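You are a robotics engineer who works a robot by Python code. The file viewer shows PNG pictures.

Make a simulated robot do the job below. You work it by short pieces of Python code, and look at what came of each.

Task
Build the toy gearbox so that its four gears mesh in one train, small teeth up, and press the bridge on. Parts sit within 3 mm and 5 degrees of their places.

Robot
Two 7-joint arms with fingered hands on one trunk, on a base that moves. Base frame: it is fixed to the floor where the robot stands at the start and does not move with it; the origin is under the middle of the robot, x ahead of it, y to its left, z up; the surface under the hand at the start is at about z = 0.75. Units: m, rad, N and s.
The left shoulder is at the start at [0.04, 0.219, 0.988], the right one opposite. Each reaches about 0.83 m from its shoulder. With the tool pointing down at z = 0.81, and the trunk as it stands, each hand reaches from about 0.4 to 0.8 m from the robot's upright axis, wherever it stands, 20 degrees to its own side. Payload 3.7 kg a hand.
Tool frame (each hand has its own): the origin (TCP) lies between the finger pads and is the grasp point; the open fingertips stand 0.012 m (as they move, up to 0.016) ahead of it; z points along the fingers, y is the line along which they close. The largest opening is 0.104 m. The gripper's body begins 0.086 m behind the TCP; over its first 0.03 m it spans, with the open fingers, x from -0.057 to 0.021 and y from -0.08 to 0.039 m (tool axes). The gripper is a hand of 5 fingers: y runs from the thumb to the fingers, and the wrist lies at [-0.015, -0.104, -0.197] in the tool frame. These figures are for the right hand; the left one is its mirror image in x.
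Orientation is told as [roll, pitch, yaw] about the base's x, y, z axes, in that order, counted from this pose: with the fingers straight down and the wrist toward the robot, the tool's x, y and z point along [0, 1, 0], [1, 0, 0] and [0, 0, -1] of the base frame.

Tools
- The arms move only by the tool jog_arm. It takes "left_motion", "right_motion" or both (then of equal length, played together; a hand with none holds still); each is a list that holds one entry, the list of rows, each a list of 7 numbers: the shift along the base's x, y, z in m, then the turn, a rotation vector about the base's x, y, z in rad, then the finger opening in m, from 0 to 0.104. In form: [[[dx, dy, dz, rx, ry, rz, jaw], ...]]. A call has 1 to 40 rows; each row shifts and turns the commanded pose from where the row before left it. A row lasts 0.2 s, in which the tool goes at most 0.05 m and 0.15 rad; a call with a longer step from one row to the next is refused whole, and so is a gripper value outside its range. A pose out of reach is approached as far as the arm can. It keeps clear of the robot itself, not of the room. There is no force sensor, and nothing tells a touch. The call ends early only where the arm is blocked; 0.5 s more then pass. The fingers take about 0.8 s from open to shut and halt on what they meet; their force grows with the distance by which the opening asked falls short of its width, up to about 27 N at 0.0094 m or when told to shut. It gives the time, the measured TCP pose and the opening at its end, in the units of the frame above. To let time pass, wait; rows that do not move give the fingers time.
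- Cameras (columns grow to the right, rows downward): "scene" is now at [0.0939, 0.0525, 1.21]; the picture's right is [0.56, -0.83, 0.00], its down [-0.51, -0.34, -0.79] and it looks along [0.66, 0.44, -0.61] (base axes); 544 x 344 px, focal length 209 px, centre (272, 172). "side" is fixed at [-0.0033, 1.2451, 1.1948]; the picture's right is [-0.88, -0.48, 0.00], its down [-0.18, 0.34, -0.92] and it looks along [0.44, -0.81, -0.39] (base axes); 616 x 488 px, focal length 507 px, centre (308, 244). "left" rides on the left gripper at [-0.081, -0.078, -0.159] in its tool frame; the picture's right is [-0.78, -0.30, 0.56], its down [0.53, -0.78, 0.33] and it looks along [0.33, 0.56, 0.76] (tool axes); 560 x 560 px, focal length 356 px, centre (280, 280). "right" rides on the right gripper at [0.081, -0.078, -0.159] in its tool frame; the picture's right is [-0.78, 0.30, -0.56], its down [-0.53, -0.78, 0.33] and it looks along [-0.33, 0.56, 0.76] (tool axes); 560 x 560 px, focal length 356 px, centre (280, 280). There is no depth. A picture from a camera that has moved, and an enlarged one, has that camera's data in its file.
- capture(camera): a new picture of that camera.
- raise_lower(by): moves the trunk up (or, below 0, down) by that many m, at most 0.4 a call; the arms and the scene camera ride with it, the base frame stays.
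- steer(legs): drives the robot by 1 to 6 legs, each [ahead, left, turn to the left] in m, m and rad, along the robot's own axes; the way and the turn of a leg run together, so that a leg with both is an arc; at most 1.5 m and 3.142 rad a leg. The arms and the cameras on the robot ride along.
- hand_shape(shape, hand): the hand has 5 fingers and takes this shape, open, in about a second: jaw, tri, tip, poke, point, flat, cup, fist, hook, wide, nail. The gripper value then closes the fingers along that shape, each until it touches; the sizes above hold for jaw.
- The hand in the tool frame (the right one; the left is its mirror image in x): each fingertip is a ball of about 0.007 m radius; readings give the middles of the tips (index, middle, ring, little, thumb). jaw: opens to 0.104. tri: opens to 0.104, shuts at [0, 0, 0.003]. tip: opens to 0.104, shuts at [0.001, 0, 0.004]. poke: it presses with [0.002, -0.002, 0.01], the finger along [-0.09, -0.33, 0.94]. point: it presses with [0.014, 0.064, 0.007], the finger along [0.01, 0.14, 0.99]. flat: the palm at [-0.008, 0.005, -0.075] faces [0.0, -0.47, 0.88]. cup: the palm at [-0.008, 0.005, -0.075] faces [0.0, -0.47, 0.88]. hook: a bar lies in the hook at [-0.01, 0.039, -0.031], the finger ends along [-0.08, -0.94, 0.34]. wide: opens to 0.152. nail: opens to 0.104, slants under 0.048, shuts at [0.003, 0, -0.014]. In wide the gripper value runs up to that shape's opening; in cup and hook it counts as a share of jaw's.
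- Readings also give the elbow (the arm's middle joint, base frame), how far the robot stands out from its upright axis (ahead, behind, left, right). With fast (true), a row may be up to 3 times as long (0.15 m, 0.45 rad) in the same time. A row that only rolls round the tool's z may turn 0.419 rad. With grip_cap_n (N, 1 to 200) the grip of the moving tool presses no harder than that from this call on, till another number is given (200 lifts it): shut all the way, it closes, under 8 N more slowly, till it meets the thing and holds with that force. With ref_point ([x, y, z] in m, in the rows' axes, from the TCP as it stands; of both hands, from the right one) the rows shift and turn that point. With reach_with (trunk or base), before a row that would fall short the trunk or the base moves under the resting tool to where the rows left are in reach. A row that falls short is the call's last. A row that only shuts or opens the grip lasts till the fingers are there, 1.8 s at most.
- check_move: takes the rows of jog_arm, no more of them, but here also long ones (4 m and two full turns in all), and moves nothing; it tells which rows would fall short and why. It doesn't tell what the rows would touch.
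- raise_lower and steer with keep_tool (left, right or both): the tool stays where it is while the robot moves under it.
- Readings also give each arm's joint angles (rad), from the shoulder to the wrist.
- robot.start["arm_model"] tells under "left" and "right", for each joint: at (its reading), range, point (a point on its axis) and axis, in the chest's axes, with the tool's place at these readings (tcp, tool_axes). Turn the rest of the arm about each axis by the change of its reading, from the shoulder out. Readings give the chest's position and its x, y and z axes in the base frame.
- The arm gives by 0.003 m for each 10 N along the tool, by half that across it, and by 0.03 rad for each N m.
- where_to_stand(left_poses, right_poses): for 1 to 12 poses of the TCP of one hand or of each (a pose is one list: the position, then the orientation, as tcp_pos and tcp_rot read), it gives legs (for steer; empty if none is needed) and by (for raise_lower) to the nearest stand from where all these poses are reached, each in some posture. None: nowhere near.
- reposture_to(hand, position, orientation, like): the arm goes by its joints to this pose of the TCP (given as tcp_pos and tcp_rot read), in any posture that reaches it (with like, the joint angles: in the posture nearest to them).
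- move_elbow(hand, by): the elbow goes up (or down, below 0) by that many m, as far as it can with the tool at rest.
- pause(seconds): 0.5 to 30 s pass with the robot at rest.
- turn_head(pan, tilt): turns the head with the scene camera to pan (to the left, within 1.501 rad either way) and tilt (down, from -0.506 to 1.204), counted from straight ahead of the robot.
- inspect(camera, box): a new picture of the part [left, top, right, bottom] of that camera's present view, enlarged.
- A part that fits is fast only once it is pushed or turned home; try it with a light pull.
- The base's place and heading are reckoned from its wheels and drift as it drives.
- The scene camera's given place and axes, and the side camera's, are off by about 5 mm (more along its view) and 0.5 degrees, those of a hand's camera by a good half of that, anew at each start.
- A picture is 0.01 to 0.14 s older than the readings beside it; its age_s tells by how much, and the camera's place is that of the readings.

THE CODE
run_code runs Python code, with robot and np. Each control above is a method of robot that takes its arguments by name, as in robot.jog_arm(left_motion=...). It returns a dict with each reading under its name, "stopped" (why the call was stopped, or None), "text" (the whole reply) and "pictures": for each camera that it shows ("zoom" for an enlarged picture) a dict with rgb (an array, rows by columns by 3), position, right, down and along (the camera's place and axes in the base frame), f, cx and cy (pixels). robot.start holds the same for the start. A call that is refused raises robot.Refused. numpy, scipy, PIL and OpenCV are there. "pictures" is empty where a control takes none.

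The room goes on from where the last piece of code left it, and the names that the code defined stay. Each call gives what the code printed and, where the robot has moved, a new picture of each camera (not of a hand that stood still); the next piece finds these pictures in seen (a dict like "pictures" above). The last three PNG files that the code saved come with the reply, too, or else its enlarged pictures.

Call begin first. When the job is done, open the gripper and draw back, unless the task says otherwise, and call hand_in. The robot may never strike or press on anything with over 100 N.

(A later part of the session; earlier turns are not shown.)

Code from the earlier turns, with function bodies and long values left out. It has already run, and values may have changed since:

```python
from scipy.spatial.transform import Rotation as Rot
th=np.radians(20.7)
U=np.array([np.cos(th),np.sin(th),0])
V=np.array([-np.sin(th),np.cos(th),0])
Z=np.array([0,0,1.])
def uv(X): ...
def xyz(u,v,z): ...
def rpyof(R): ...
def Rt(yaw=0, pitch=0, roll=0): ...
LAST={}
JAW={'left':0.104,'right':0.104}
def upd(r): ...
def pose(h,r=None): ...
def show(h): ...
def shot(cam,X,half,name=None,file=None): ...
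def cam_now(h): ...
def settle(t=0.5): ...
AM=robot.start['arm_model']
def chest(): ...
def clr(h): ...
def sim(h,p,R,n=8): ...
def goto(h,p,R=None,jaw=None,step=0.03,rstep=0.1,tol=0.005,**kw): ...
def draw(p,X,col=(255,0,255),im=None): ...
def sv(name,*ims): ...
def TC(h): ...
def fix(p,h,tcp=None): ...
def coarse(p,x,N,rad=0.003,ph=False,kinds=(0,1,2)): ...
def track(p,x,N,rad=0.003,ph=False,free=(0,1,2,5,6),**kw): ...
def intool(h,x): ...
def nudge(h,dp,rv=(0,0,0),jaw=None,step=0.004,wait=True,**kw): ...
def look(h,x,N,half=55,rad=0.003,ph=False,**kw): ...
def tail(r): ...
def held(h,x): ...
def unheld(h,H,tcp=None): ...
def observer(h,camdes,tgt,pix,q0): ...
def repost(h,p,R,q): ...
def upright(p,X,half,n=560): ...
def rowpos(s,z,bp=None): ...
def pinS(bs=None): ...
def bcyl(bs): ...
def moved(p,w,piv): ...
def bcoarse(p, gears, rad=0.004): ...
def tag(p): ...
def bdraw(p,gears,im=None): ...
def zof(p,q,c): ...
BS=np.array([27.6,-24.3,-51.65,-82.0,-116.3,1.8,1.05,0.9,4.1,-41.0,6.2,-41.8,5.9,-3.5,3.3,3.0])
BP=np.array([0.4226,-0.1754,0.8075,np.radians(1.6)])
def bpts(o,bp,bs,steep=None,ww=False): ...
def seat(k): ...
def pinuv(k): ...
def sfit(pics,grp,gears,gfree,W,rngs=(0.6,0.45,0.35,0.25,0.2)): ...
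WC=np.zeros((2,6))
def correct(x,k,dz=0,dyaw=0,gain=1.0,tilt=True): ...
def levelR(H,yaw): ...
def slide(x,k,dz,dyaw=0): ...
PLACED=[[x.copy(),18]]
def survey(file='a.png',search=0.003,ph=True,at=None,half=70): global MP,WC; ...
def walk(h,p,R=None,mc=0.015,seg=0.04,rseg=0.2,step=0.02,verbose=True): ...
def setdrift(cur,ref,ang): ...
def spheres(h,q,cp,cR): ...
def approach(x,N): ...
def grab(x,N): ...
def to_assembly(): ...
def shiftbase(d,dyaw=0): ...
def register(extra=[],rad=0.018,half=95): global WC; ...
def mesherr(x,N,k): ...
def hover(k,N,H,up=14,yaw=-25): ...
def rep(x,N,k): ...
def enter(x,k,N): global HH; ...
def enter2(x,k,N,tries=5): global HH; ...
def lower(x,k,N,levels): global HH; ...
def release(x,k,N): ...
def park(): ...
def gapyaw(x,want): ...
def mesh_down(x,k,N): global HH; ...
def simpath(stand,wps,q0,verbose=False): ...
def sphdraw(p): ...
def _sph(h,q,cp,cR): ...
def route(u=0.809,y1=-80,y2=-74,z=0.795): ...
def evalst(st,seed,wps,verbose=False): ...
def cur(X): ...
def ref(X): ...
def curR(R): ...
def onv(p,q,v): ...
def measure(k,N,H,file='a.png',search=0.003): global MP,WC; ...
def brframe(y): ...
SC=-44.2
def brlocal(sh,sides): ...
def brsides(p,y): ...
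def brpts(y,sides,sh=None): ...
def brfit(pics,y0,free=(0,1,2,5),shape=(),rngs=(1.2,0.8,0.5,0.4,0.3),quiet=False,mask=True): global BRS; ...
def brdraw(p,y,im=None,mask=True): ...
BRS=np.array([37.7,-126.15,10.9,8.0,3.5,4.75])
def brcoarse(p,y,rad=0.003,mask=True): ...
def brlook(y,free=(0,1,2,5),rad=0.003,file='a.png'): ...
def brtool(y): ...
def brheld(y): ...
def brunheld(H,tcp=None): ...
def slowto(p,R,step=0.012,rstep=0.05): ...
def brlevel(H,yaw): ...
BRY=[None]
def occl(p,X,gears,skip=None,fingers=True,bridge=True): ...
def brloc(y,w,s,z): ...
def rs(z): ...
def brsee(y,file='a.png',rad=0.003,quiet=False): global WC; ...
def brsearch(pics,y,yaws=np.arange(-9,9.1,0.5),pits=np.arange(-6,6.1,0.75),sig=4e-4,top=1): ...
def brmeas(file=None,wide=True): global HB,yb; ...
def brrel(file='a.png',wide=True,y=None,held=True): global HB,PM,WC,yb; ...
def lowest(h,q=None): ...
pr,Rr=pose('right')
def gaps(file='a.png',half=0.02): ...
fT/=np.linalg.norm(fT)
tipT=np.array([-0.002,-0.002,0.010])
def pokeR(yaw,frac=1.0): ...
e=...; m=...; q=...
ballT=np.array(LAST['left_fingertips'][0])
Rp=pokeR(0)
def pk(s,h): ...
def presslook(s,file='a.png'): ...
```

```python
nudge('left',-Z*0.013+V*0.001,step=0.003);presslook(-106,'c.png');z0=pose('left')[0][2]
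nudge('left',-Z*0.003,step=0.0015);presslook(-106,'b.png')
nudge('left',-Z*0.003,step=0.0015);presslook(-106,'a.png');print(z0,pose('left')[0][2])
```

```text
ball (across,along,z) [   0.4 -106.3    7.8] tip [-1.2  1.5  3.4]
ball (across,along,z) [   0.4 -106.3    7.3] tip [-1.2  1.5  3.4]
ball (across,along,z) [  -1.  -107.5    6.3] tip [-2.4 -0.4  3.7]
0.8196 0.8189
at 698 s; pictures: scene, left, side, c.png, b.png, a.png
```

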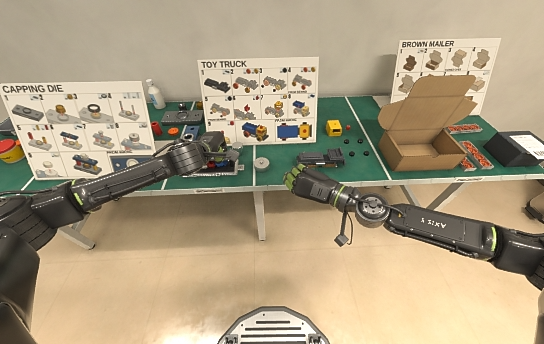

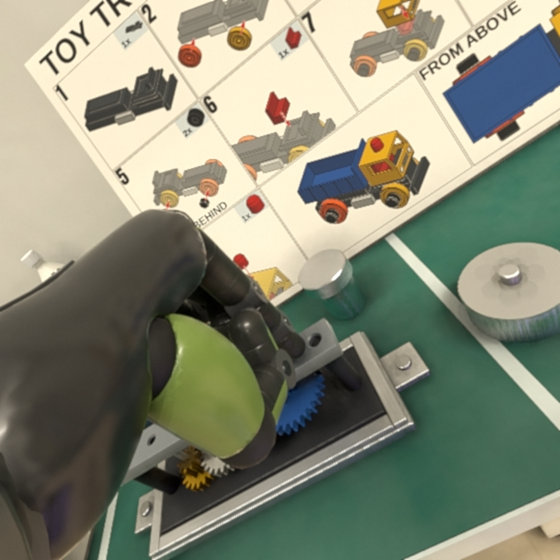

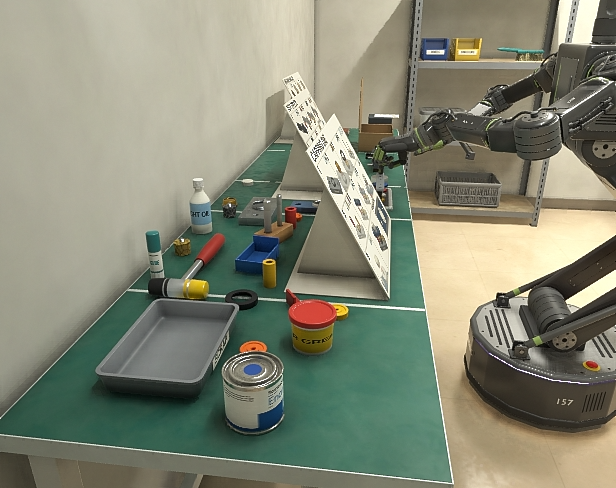

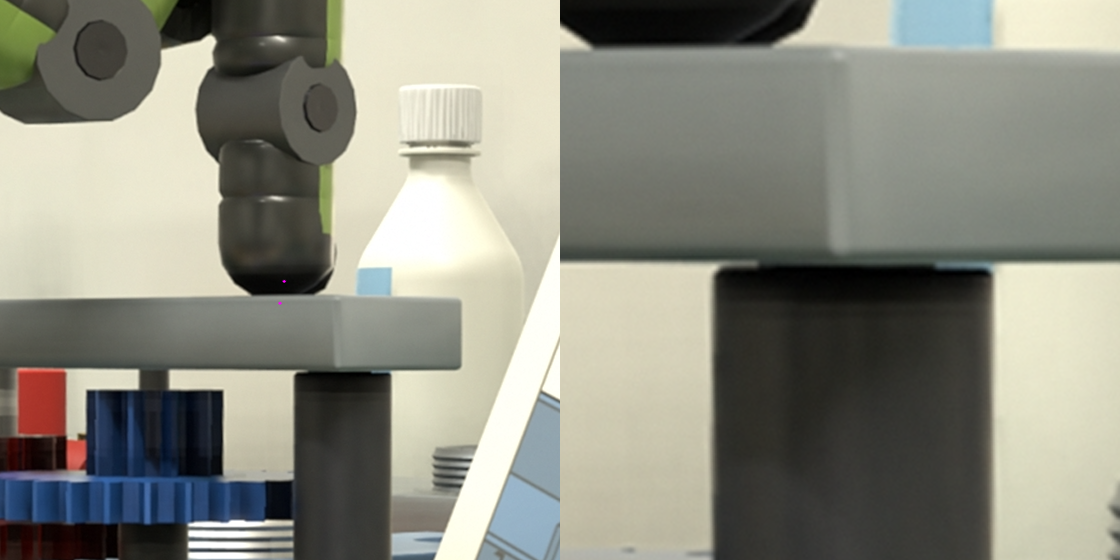

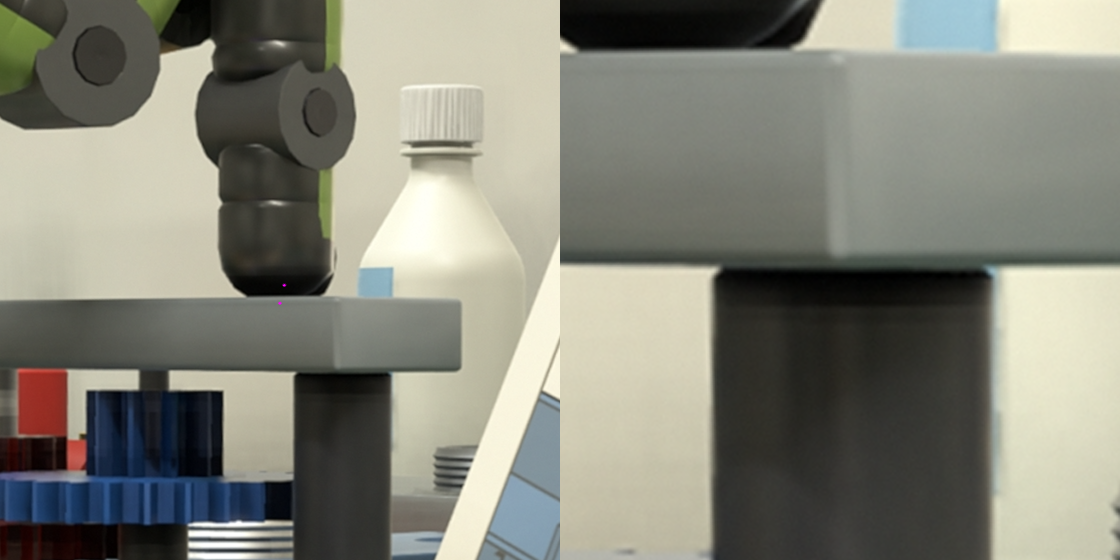

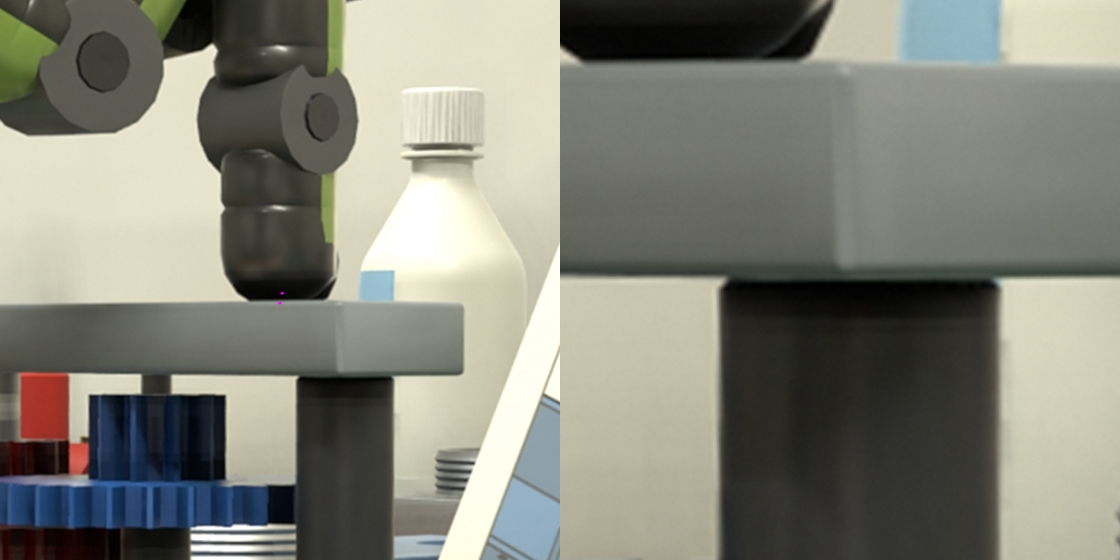

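```python
nudge('left',-Z*0.0025,step=0.0013);presslook(-106,'c.png')
nudge('left',Z*0.036,step=0.004);gaps('b.png',0.012)
Rp=pokeR(5)
slowto(pk(17.5,22),Rp,step=0.012);slowto(pk(17.5,4),Rp,step=0.005);settle();show('left');clr('left');presslook(17.5)
```

```text
ball (across,along,z) [  -1.7 -106.6    6.8] tip [-2.4 -0.4  3.7]
left uvz [ 0.42   -0.1113  0.8284] rpy [ -5.6 -19.3   6.1] w 0.0001 q [1.107, 1.049, -1.332, 1.815, 0.461, -0.812, 1.216] elbow [0.0175 0.0782 1.0159]
clear 0.052 hand-capb; wall 0.446 fing
ball (across,along,z) [-2.4 16.4 16.9] tip [-3.2  0.   2.8]
at 706 s; pictures: scene, left, side, c.png, b.png, a.png
```

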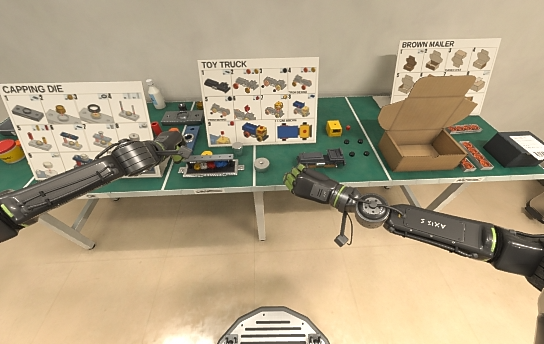

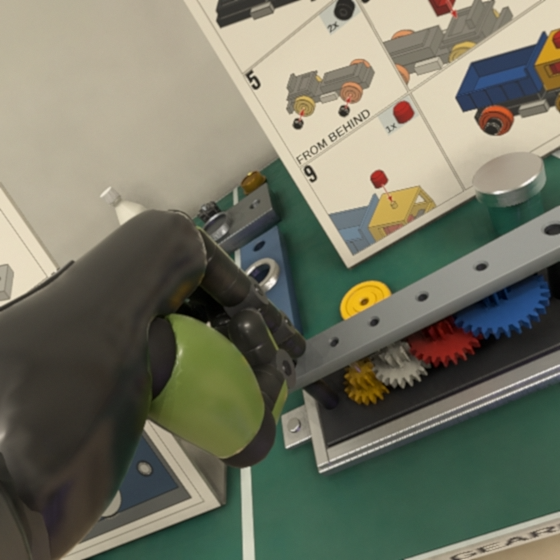

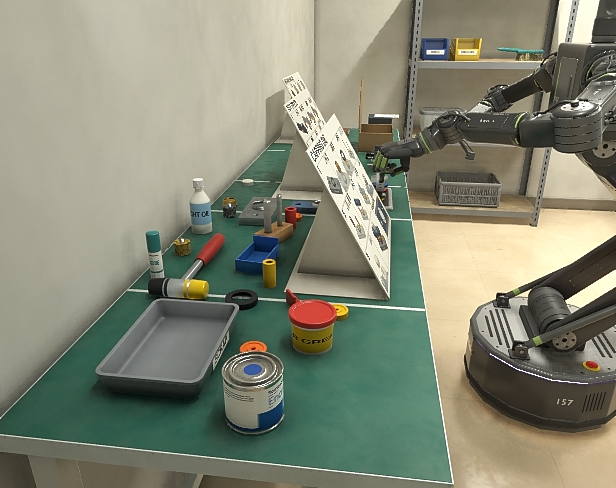

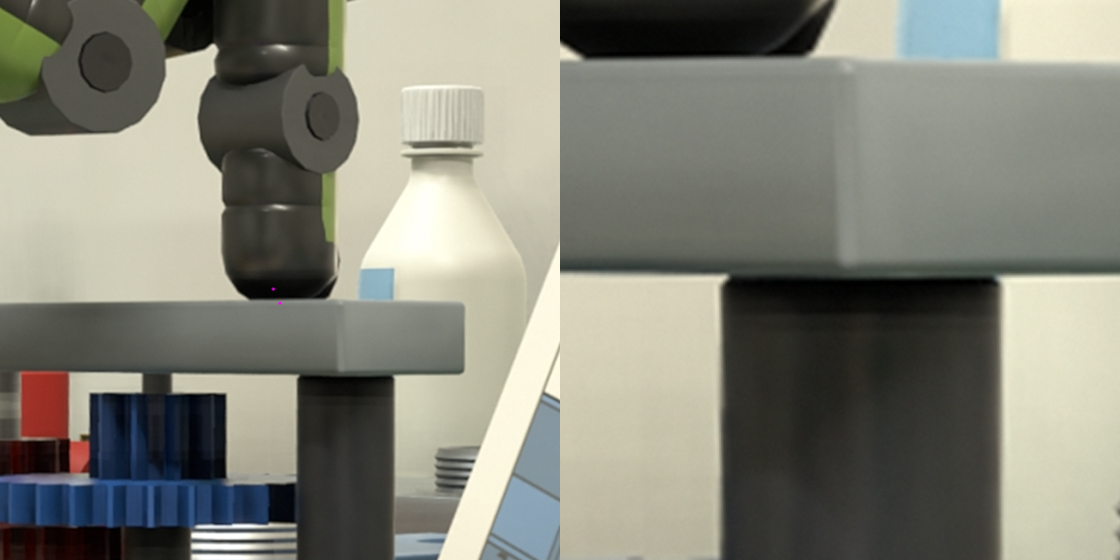

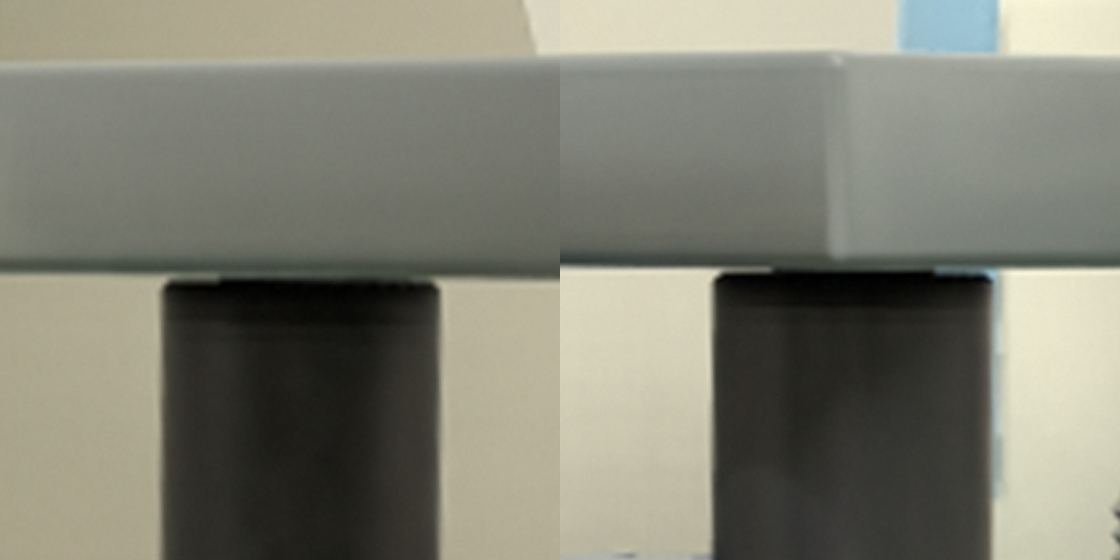

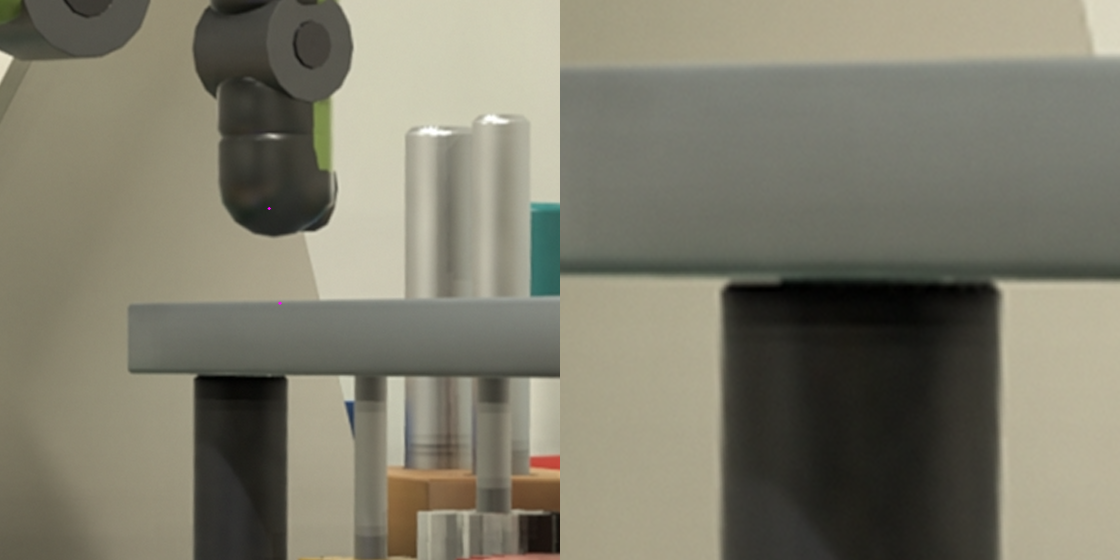

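```python
nudge('left',-Z*0.008+U*0.0012,step=0.003);presslook(17.5,'c.png')
nudge('left',-Z*0.005,step=0.0015);presslook(17.5,'b.png')
nudge('left',-Z*0.004,step=0.0015);presslook(17.5,'a.png')
```

```text
ball (across,along,z) [-0.8 15.7  9.3] tip [-2.   0.5  2.8]
ball (across,along,z) [-0.7 15.7  8.9] tip [-2.   0.5  2.8]
ball (across,along,z) [-0.5 15.8  8.1] tip [-1.8  0.2  3.4]
at 710 s; pictures: scene, left, side, c.png, b.png, a.png
```

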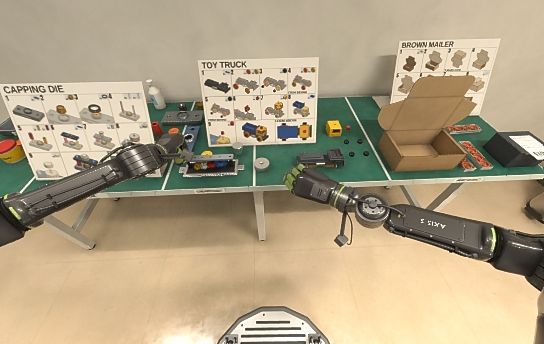

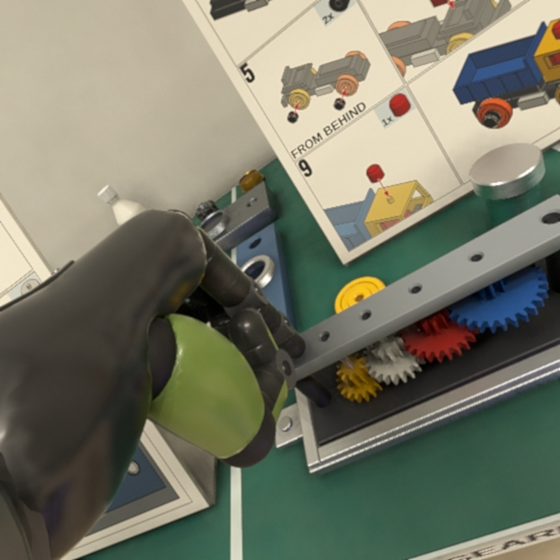

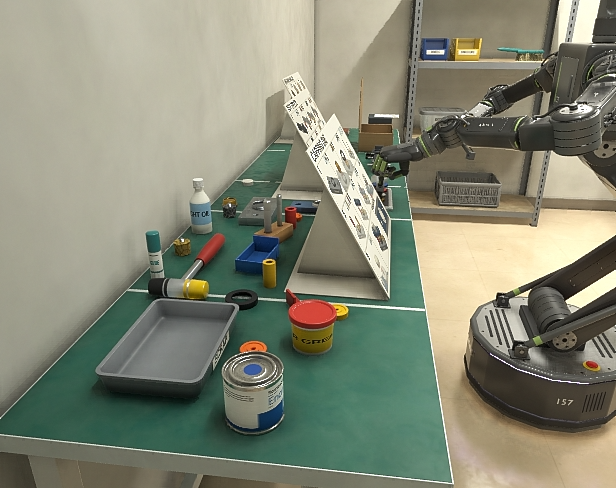

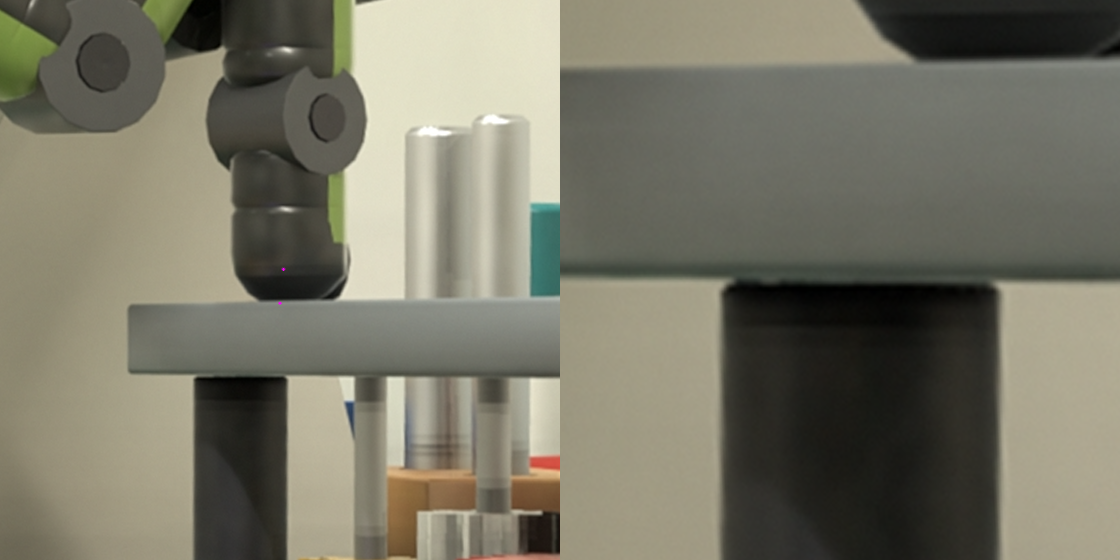

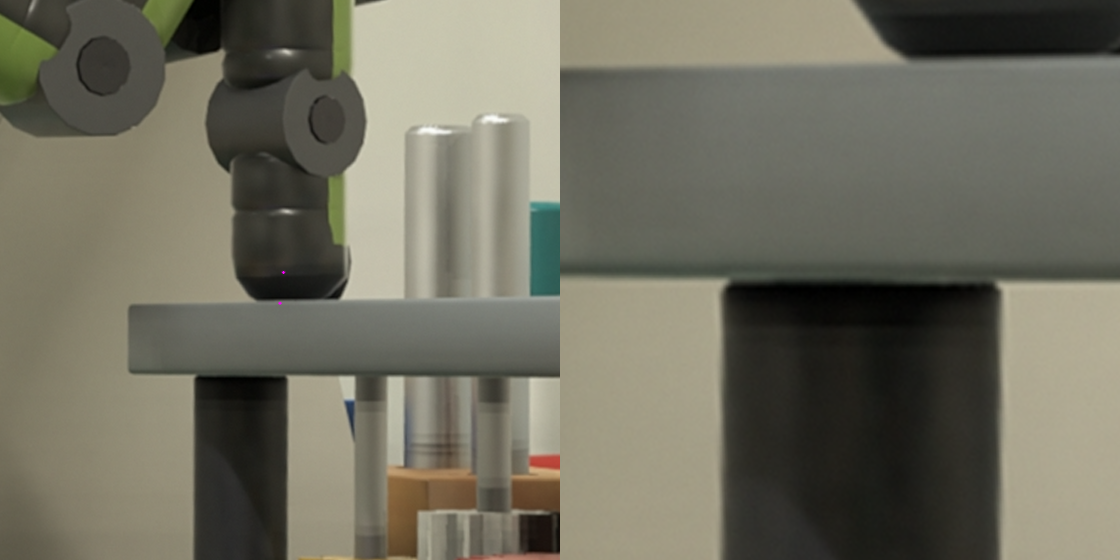

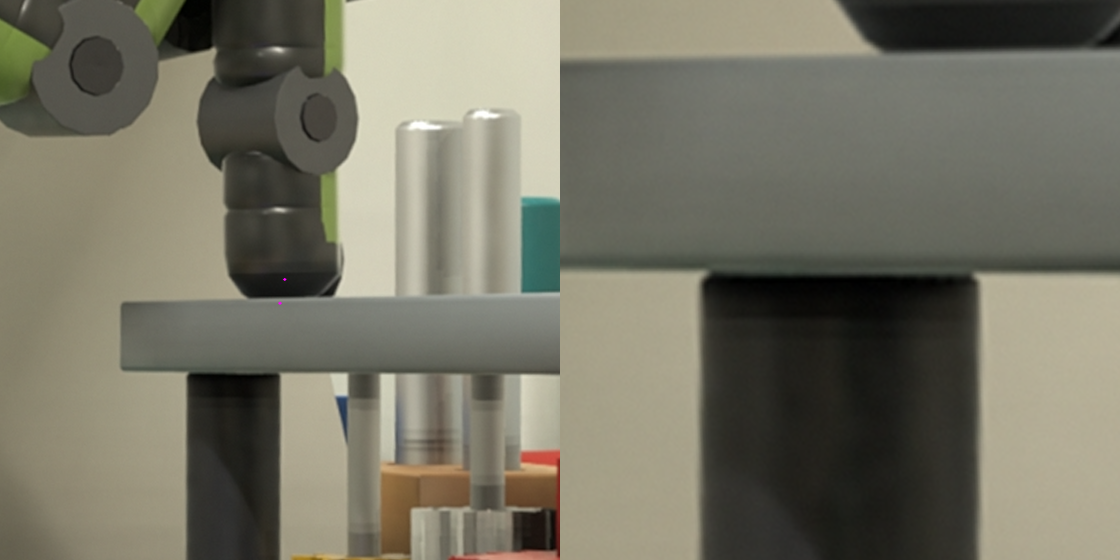

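```python
nudge('left',Z*0.04,step=0.004);gaps('b.png',0.012)
Rn=Rt(5.4,-1,-2);print(np.degrees(rpyof(Rn)-[0,0,th]))
pn=xyz(0.4312,-0.1735,0.7945)
slowto(pn+Z*0.075,Rn,step=0.012,rstep=0.05)
upd(robot.hand_shape(shape='nail',hand='left'));print(LAST['left_grip_width'])
nudge('left',[0,0,0],jaw=0.038);show('left');print(LAST['left_fingertips'])
slowto(pn+Z*0.02,Rn,step=0.008);settle();show('left')
def midlook(file='a.png'):
    piv=rowpos(-40,-15);p=moved(tag(shot('right',rowpos(-50,0),62)),WC[1],piv);l=shot('left',rowpos(-60,0),120)
    sv(file,l['rgb'],upright(p,rowpos(-54,-2),0.07)['rgb'])
midlook()
```

```text
[-2.  -1.   5.4]
0.0954
left uvz [ 0.4324 -0.1756  0.8675] rpy [-2.1 -0.9  5.4] w 0.0375 q [1.356, 0.784, -1.347, 1.627, 0.922, -1.201, 0.948] elbow [0.0942 0.022  1.045 ]
[[-0.0018, 0.0263, -0.0135], [0.0083, -0.004, -0.0466], [0.0246, -0.0067, -0.0554], [0.0355, -0.0077, -0.0623], [-0.0015, -0.0266, -0.0148]]
left uvz [ 0.4293 -0.1734  0.8165] rpy [-2.1 -0.9  5.4] w 0.0375 q [1.276, 0.784, -1.398, 1.607, 0.843, -1.101, 0.993] elbow [0.0915 0.024  1.0278]
at 720 s; pictures: scene, left, side, b.png, a.png
```

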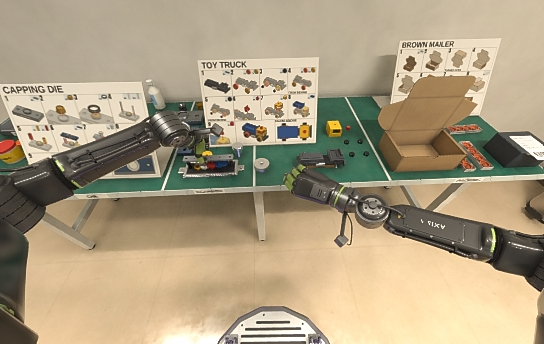

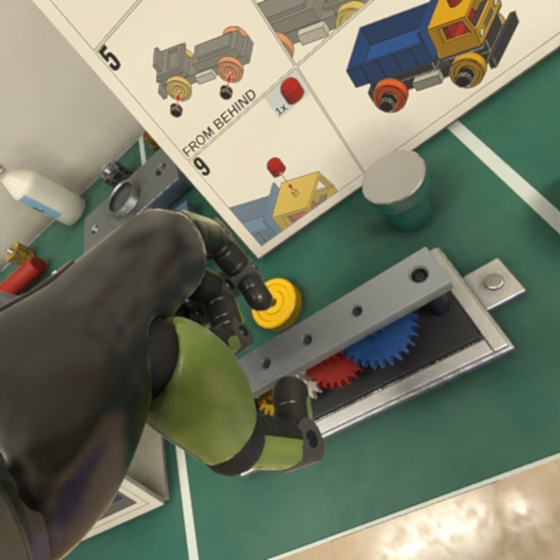

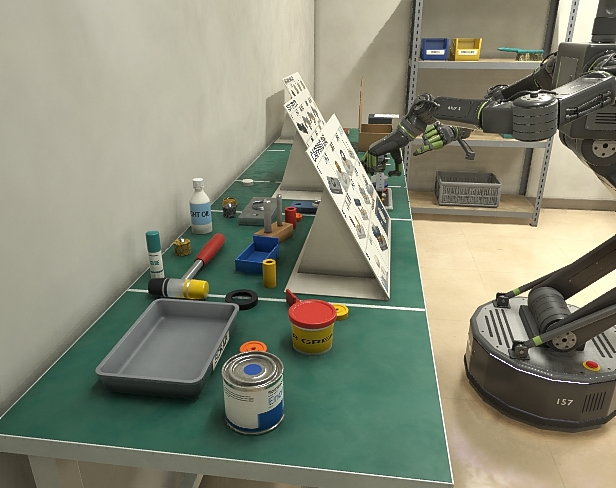

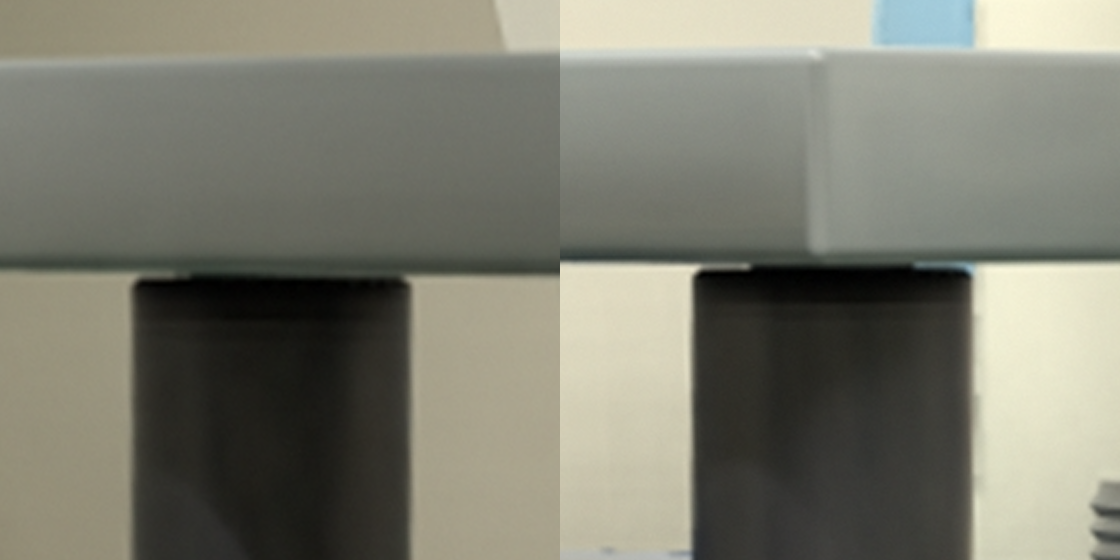

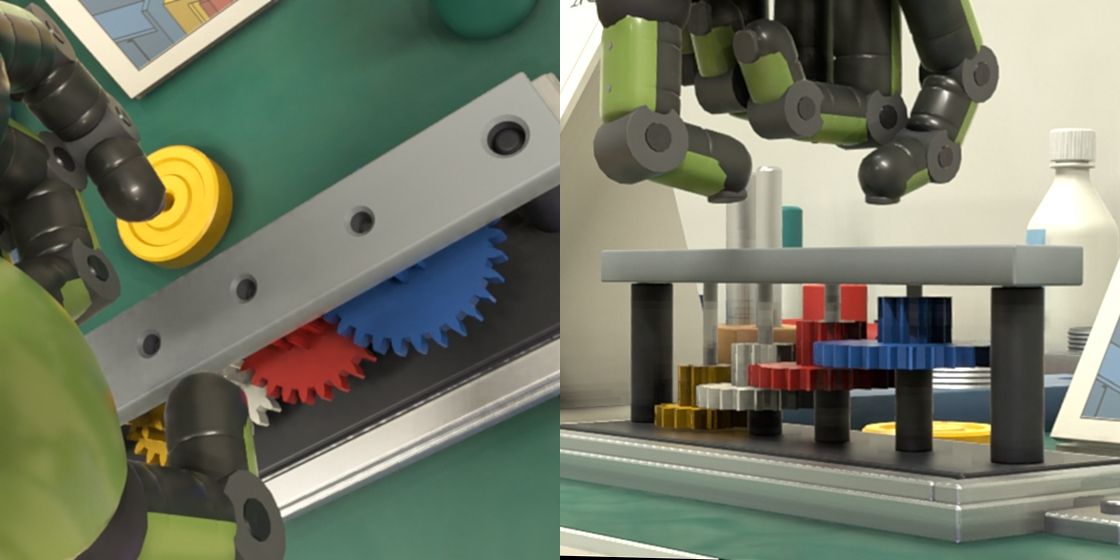

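```python
nudge('left',-Z*0.0215+U*0.001,step=0.004);show('left')
nudge('left',[0,0,0],jaw=0.0,grip_cap_n=3);settle(1.0);show('left');print(LAST['left_fingertips']);midlook('c.png')
upd(robot.raise_lower(by=0.003));settle();show('left');print(LAST['left_fingertips']);midlook('b.png');gaps('a.png',0.012)
```

```text
left uvz [ 0.4313 -0.1722  0.7945] rpy [-2.2 -1.   5.3] w 0.0375 q [1.234, 0.771, -1.405, 1.574, 0.808, -1.058, 1.0] elbow [0.0948 0.0215 1.0151]
left uvz [ 0.4313 -0.1721  0.7945] rpy [-2.2 -1.   5.3] w 0.0179 q [1.234, 0.771, -1.405, 1.576, 0.808, -1.058, 1.002] elbow [0.0948 0.0215 1.0151]
[[-0.003, 0.0148, -0.0137], [0.009, -0.0038, -0.0523], [0.0254, -0.0057, -0.0597], [0.036, -0.0072, -0.0659], [-0.002, -0.018, -0.015]]
left uvz [ 0.4312 -0.1726  0.7959] rpy [-2.2 -1.   5.3] w 0.0175 q [1.237, 0.773, -1.403, 1.58, 0.812, -1.063, 1.0] elbow [0.0886 0.0248 1.0172]
[[-0.0032, 0.0155, -0.0136], [0.009, -0.0038, -0.0523], [0.0254, -0.0057, -0.0597], [0.036, -0.0072, -0.0659], [-0.0023, -0.0187, -0.0149]]
at 726 s; pictures: scene, right, left, side, c.png, b.png, a.png
```

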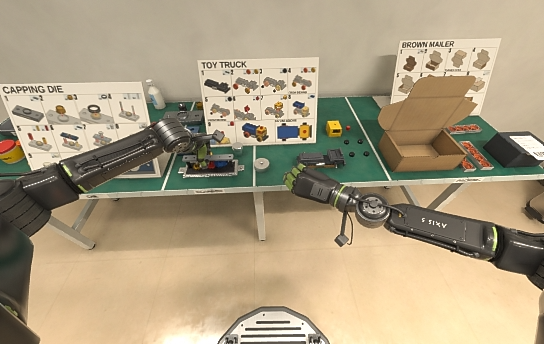

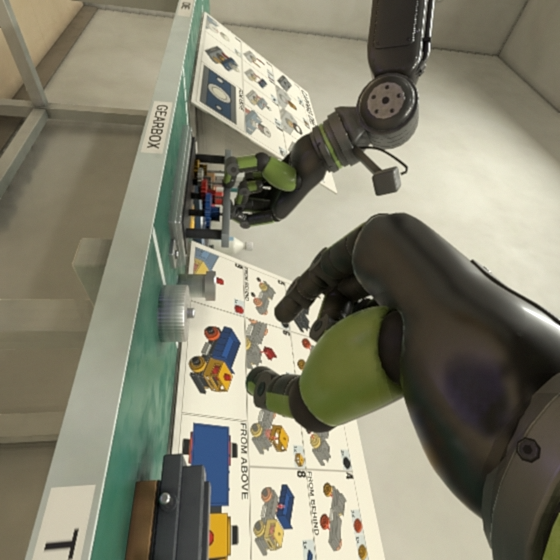

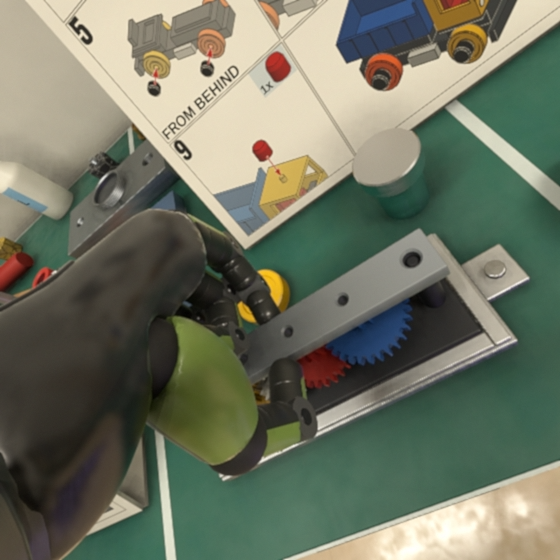

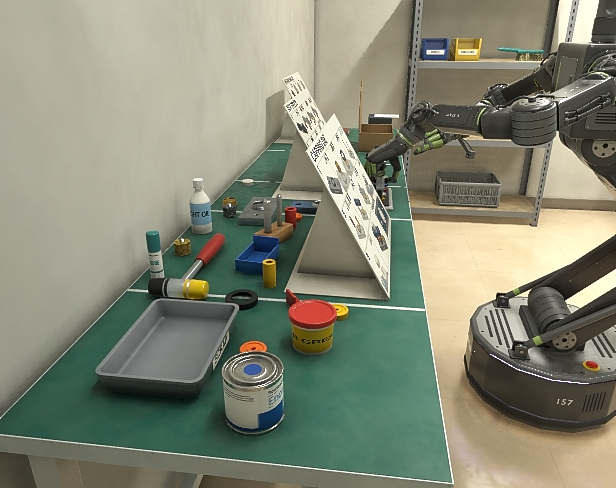

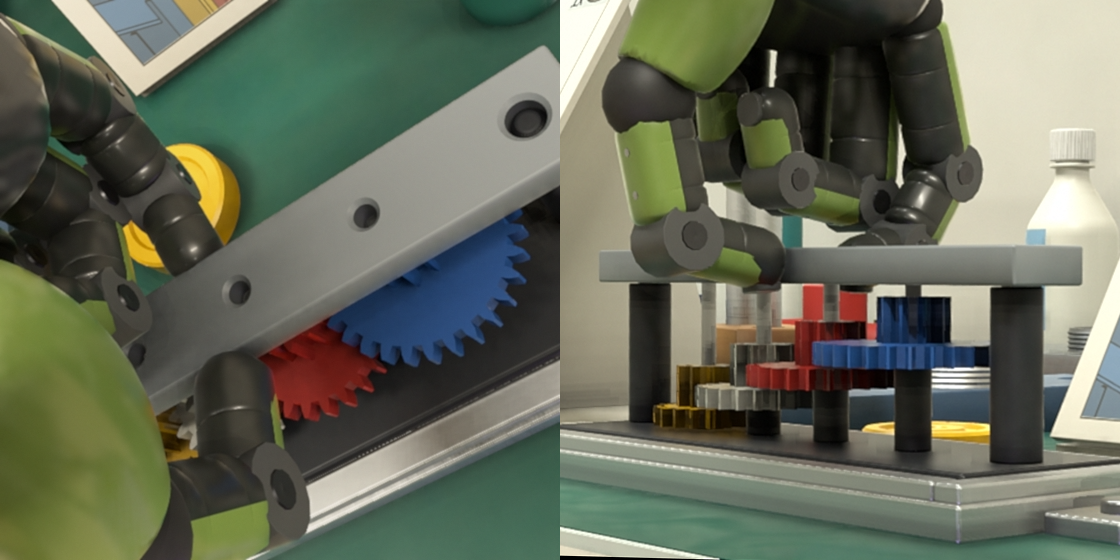

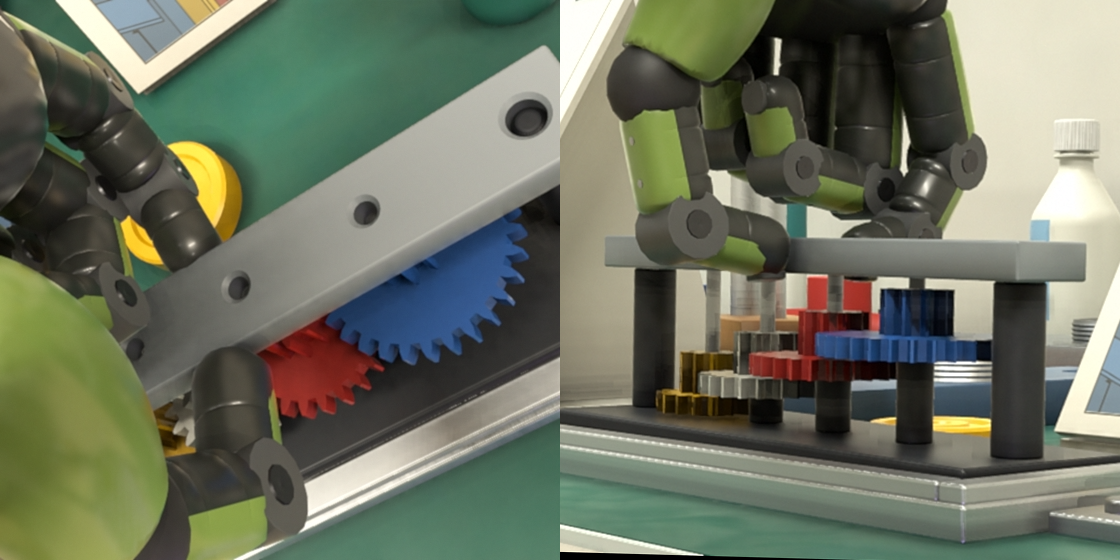

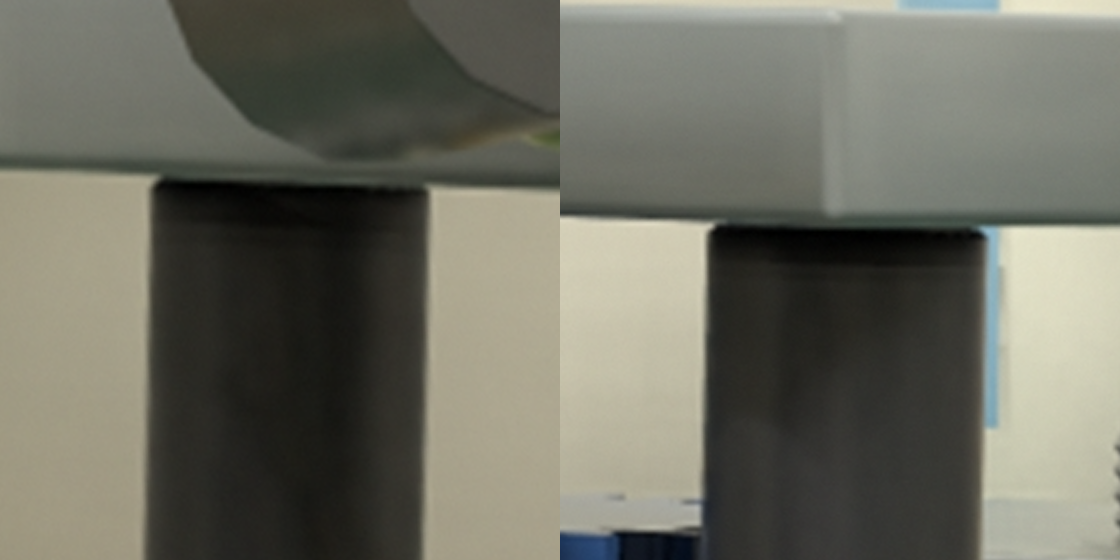

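```python
upd(robot.raise_lower(by=-0.002));settle();show('left');midlook('b.png')
upd(robot.raise_lower(by=-0.002));settle();show('left');midlook('a.png')
```

```text
left uvz [ 0.4313 -0.1721  0.794 ] rpy [-2.2 -1.   5.3] w 0.0175 q [1.236, 0.773, -1.403, 1.578, 0.808, -1.059, 1.0] elbow [0.0917 0.0224 1.012 ]
left uvz [ 0.4306 -0.1722  0.7929] rpy [-2.2 -1.   5.3] w 0.0176 q [1.232, 0.773, -1.403, 1.576, 0.806, -1.058, 1.0] elbow [0.0917 0.0224 1.012 ]
at 728 s; pictures: scene, right, side, b.png, a.png
```

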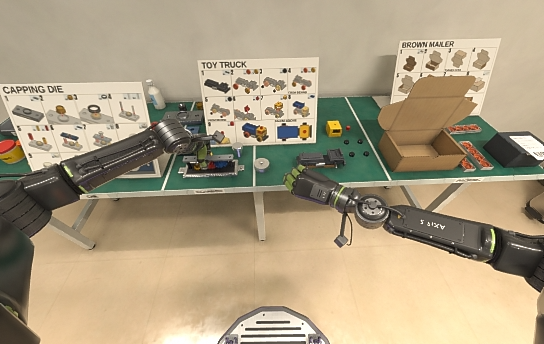

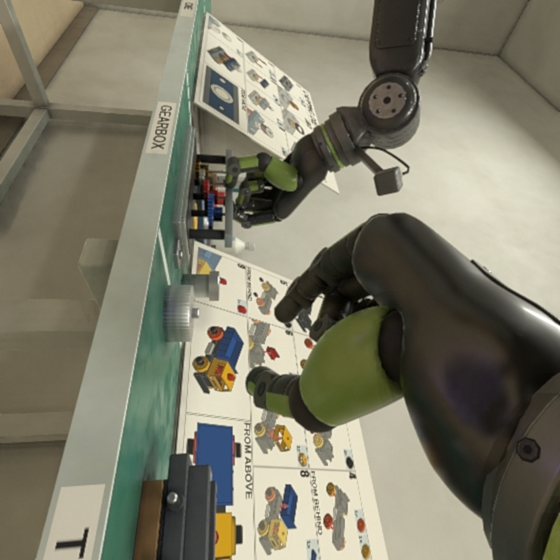

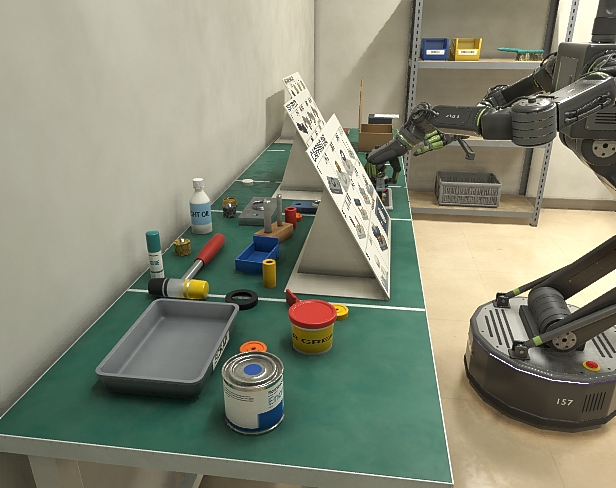

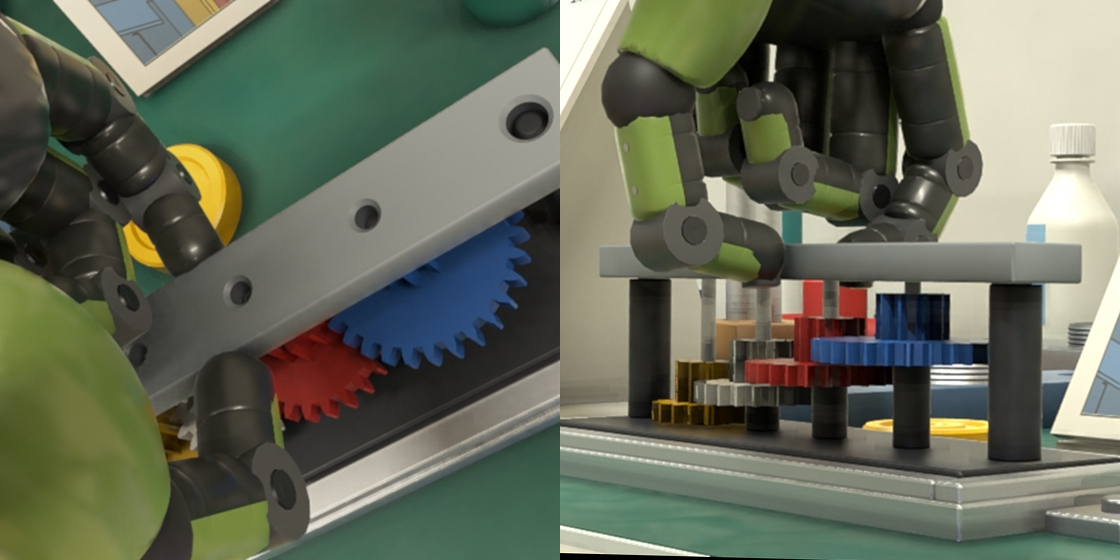

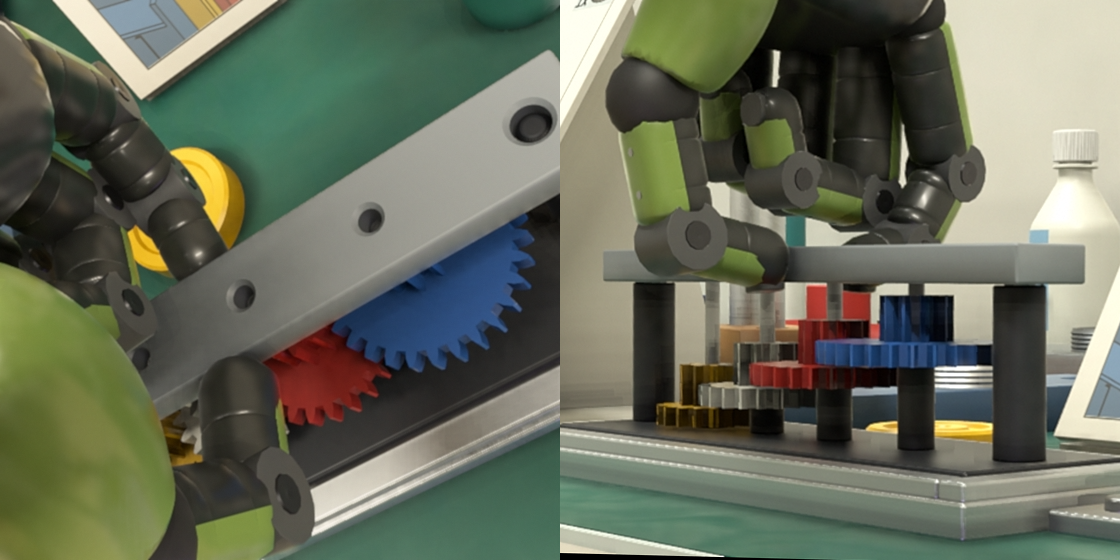

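```python
nudge('left',[0,0,0],jaw=0.038);settle()
nudge('left',Z*0.06,step=0.006)
slowto(xyz(0.385,-0.135,0.875),Rt(5.4,-12,0),step=0.012);settle();show('left');clr('left')
BRS[3]=9.0
yb=np.r_[uv(rowpos(SC,-4.0)),0,0,BP[3]];BRY[0]=yb
piv=rowpos(-40,-15);gs=[(a,b) for a,b in PLACED]
l=tag(shot('left',rowpos(-45,-22),95));r=tag(shot('right',rowpos(-52,-18),56))
W=WC.copy();W[0]=0;W[0,:3]+=bcoarse(l,gs,0.004);W[1,:3]+=bcoarse(moved(r,W[1],piv),gs,0.003)
_,W,pm,info=sfit([l,r],[0,1],gs,[()]*4,W,rngs=(1.0,0.7,0.5,0.35))
g2,W,pm,info=sfit([l,r],[0,1],gs,[(0,1,2,5,6)]*4,W);print(info)
for k,(x,N) in enumerate(g2): print('gear',k+1,N,'off',((x[:2]-pinuv(k)[:2])*1000).round(2),'over seat %.2f'%((x[2]-seat(k))*1000),'turned since %.1f'%np.degrees(x[5]-gs[k][0][5]))
yb=brfit(pm,yb,(0,1,2,3,4,5));Rr=Rot.from_euler('z',th+BP[3]).as_matrix()
for nm,s in(('L',BS[0]),('R',BS[4])): print(nm,(Rr.T@(brloc(yb,0,s,0)-rowpos(s,0))*1000).round(2))
sv('a.png',l['rgb'],upright(pm[1],rowpos(-54,-18),0.07)['rgb'])
p=moved(tag(shot('right',rowpos(-45,-26),34)),W[1],piv);sv('b.png',upright(p,rowpos(-45,-26),0.042,900)['rgb']);WC=W;gaps('c.png',0.012)
```

```text
left uvz [ 0.3842 -0.1332  0.8753] rpy [  0.5 -11.8   5.1] w 0.0379 q [1.288, 1.035, -1.358, 1.962, 0.681, -1.136, 1.107] elbow [0.0317 0.0746 1.0432]
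clear 0.107 hand-capb; wall 0.482 fing
54:0.06 156:0.06 129:0.07 110:0.06 140:0.05 237:0.09 137:0.11 140:0.13 172:0.07 260:0.07
gear 1 18 off [-0.37 -0.02] over seat -0.03 turned since -0.5
gear 2 22 off [-0.49 -0.08] over seat 0.33 turned since -0.4
gear 3 26 off [-0.85  0.23] over seat 0.13 turned since -0.5
gear 4 30 off [-1.08  0.07] over seat 0.30 turned since -0.6
bridge [ 0.4282 -0.1748  0.806 ] [ 0.06 -1.02  5.13] med 0.140 n 580 
L [-0.72  0.05 -3.23]
R [-1.47  0.05 -3.16]
at 736 s; pictures: scene, left, side, a.png, b.png, c.png
```

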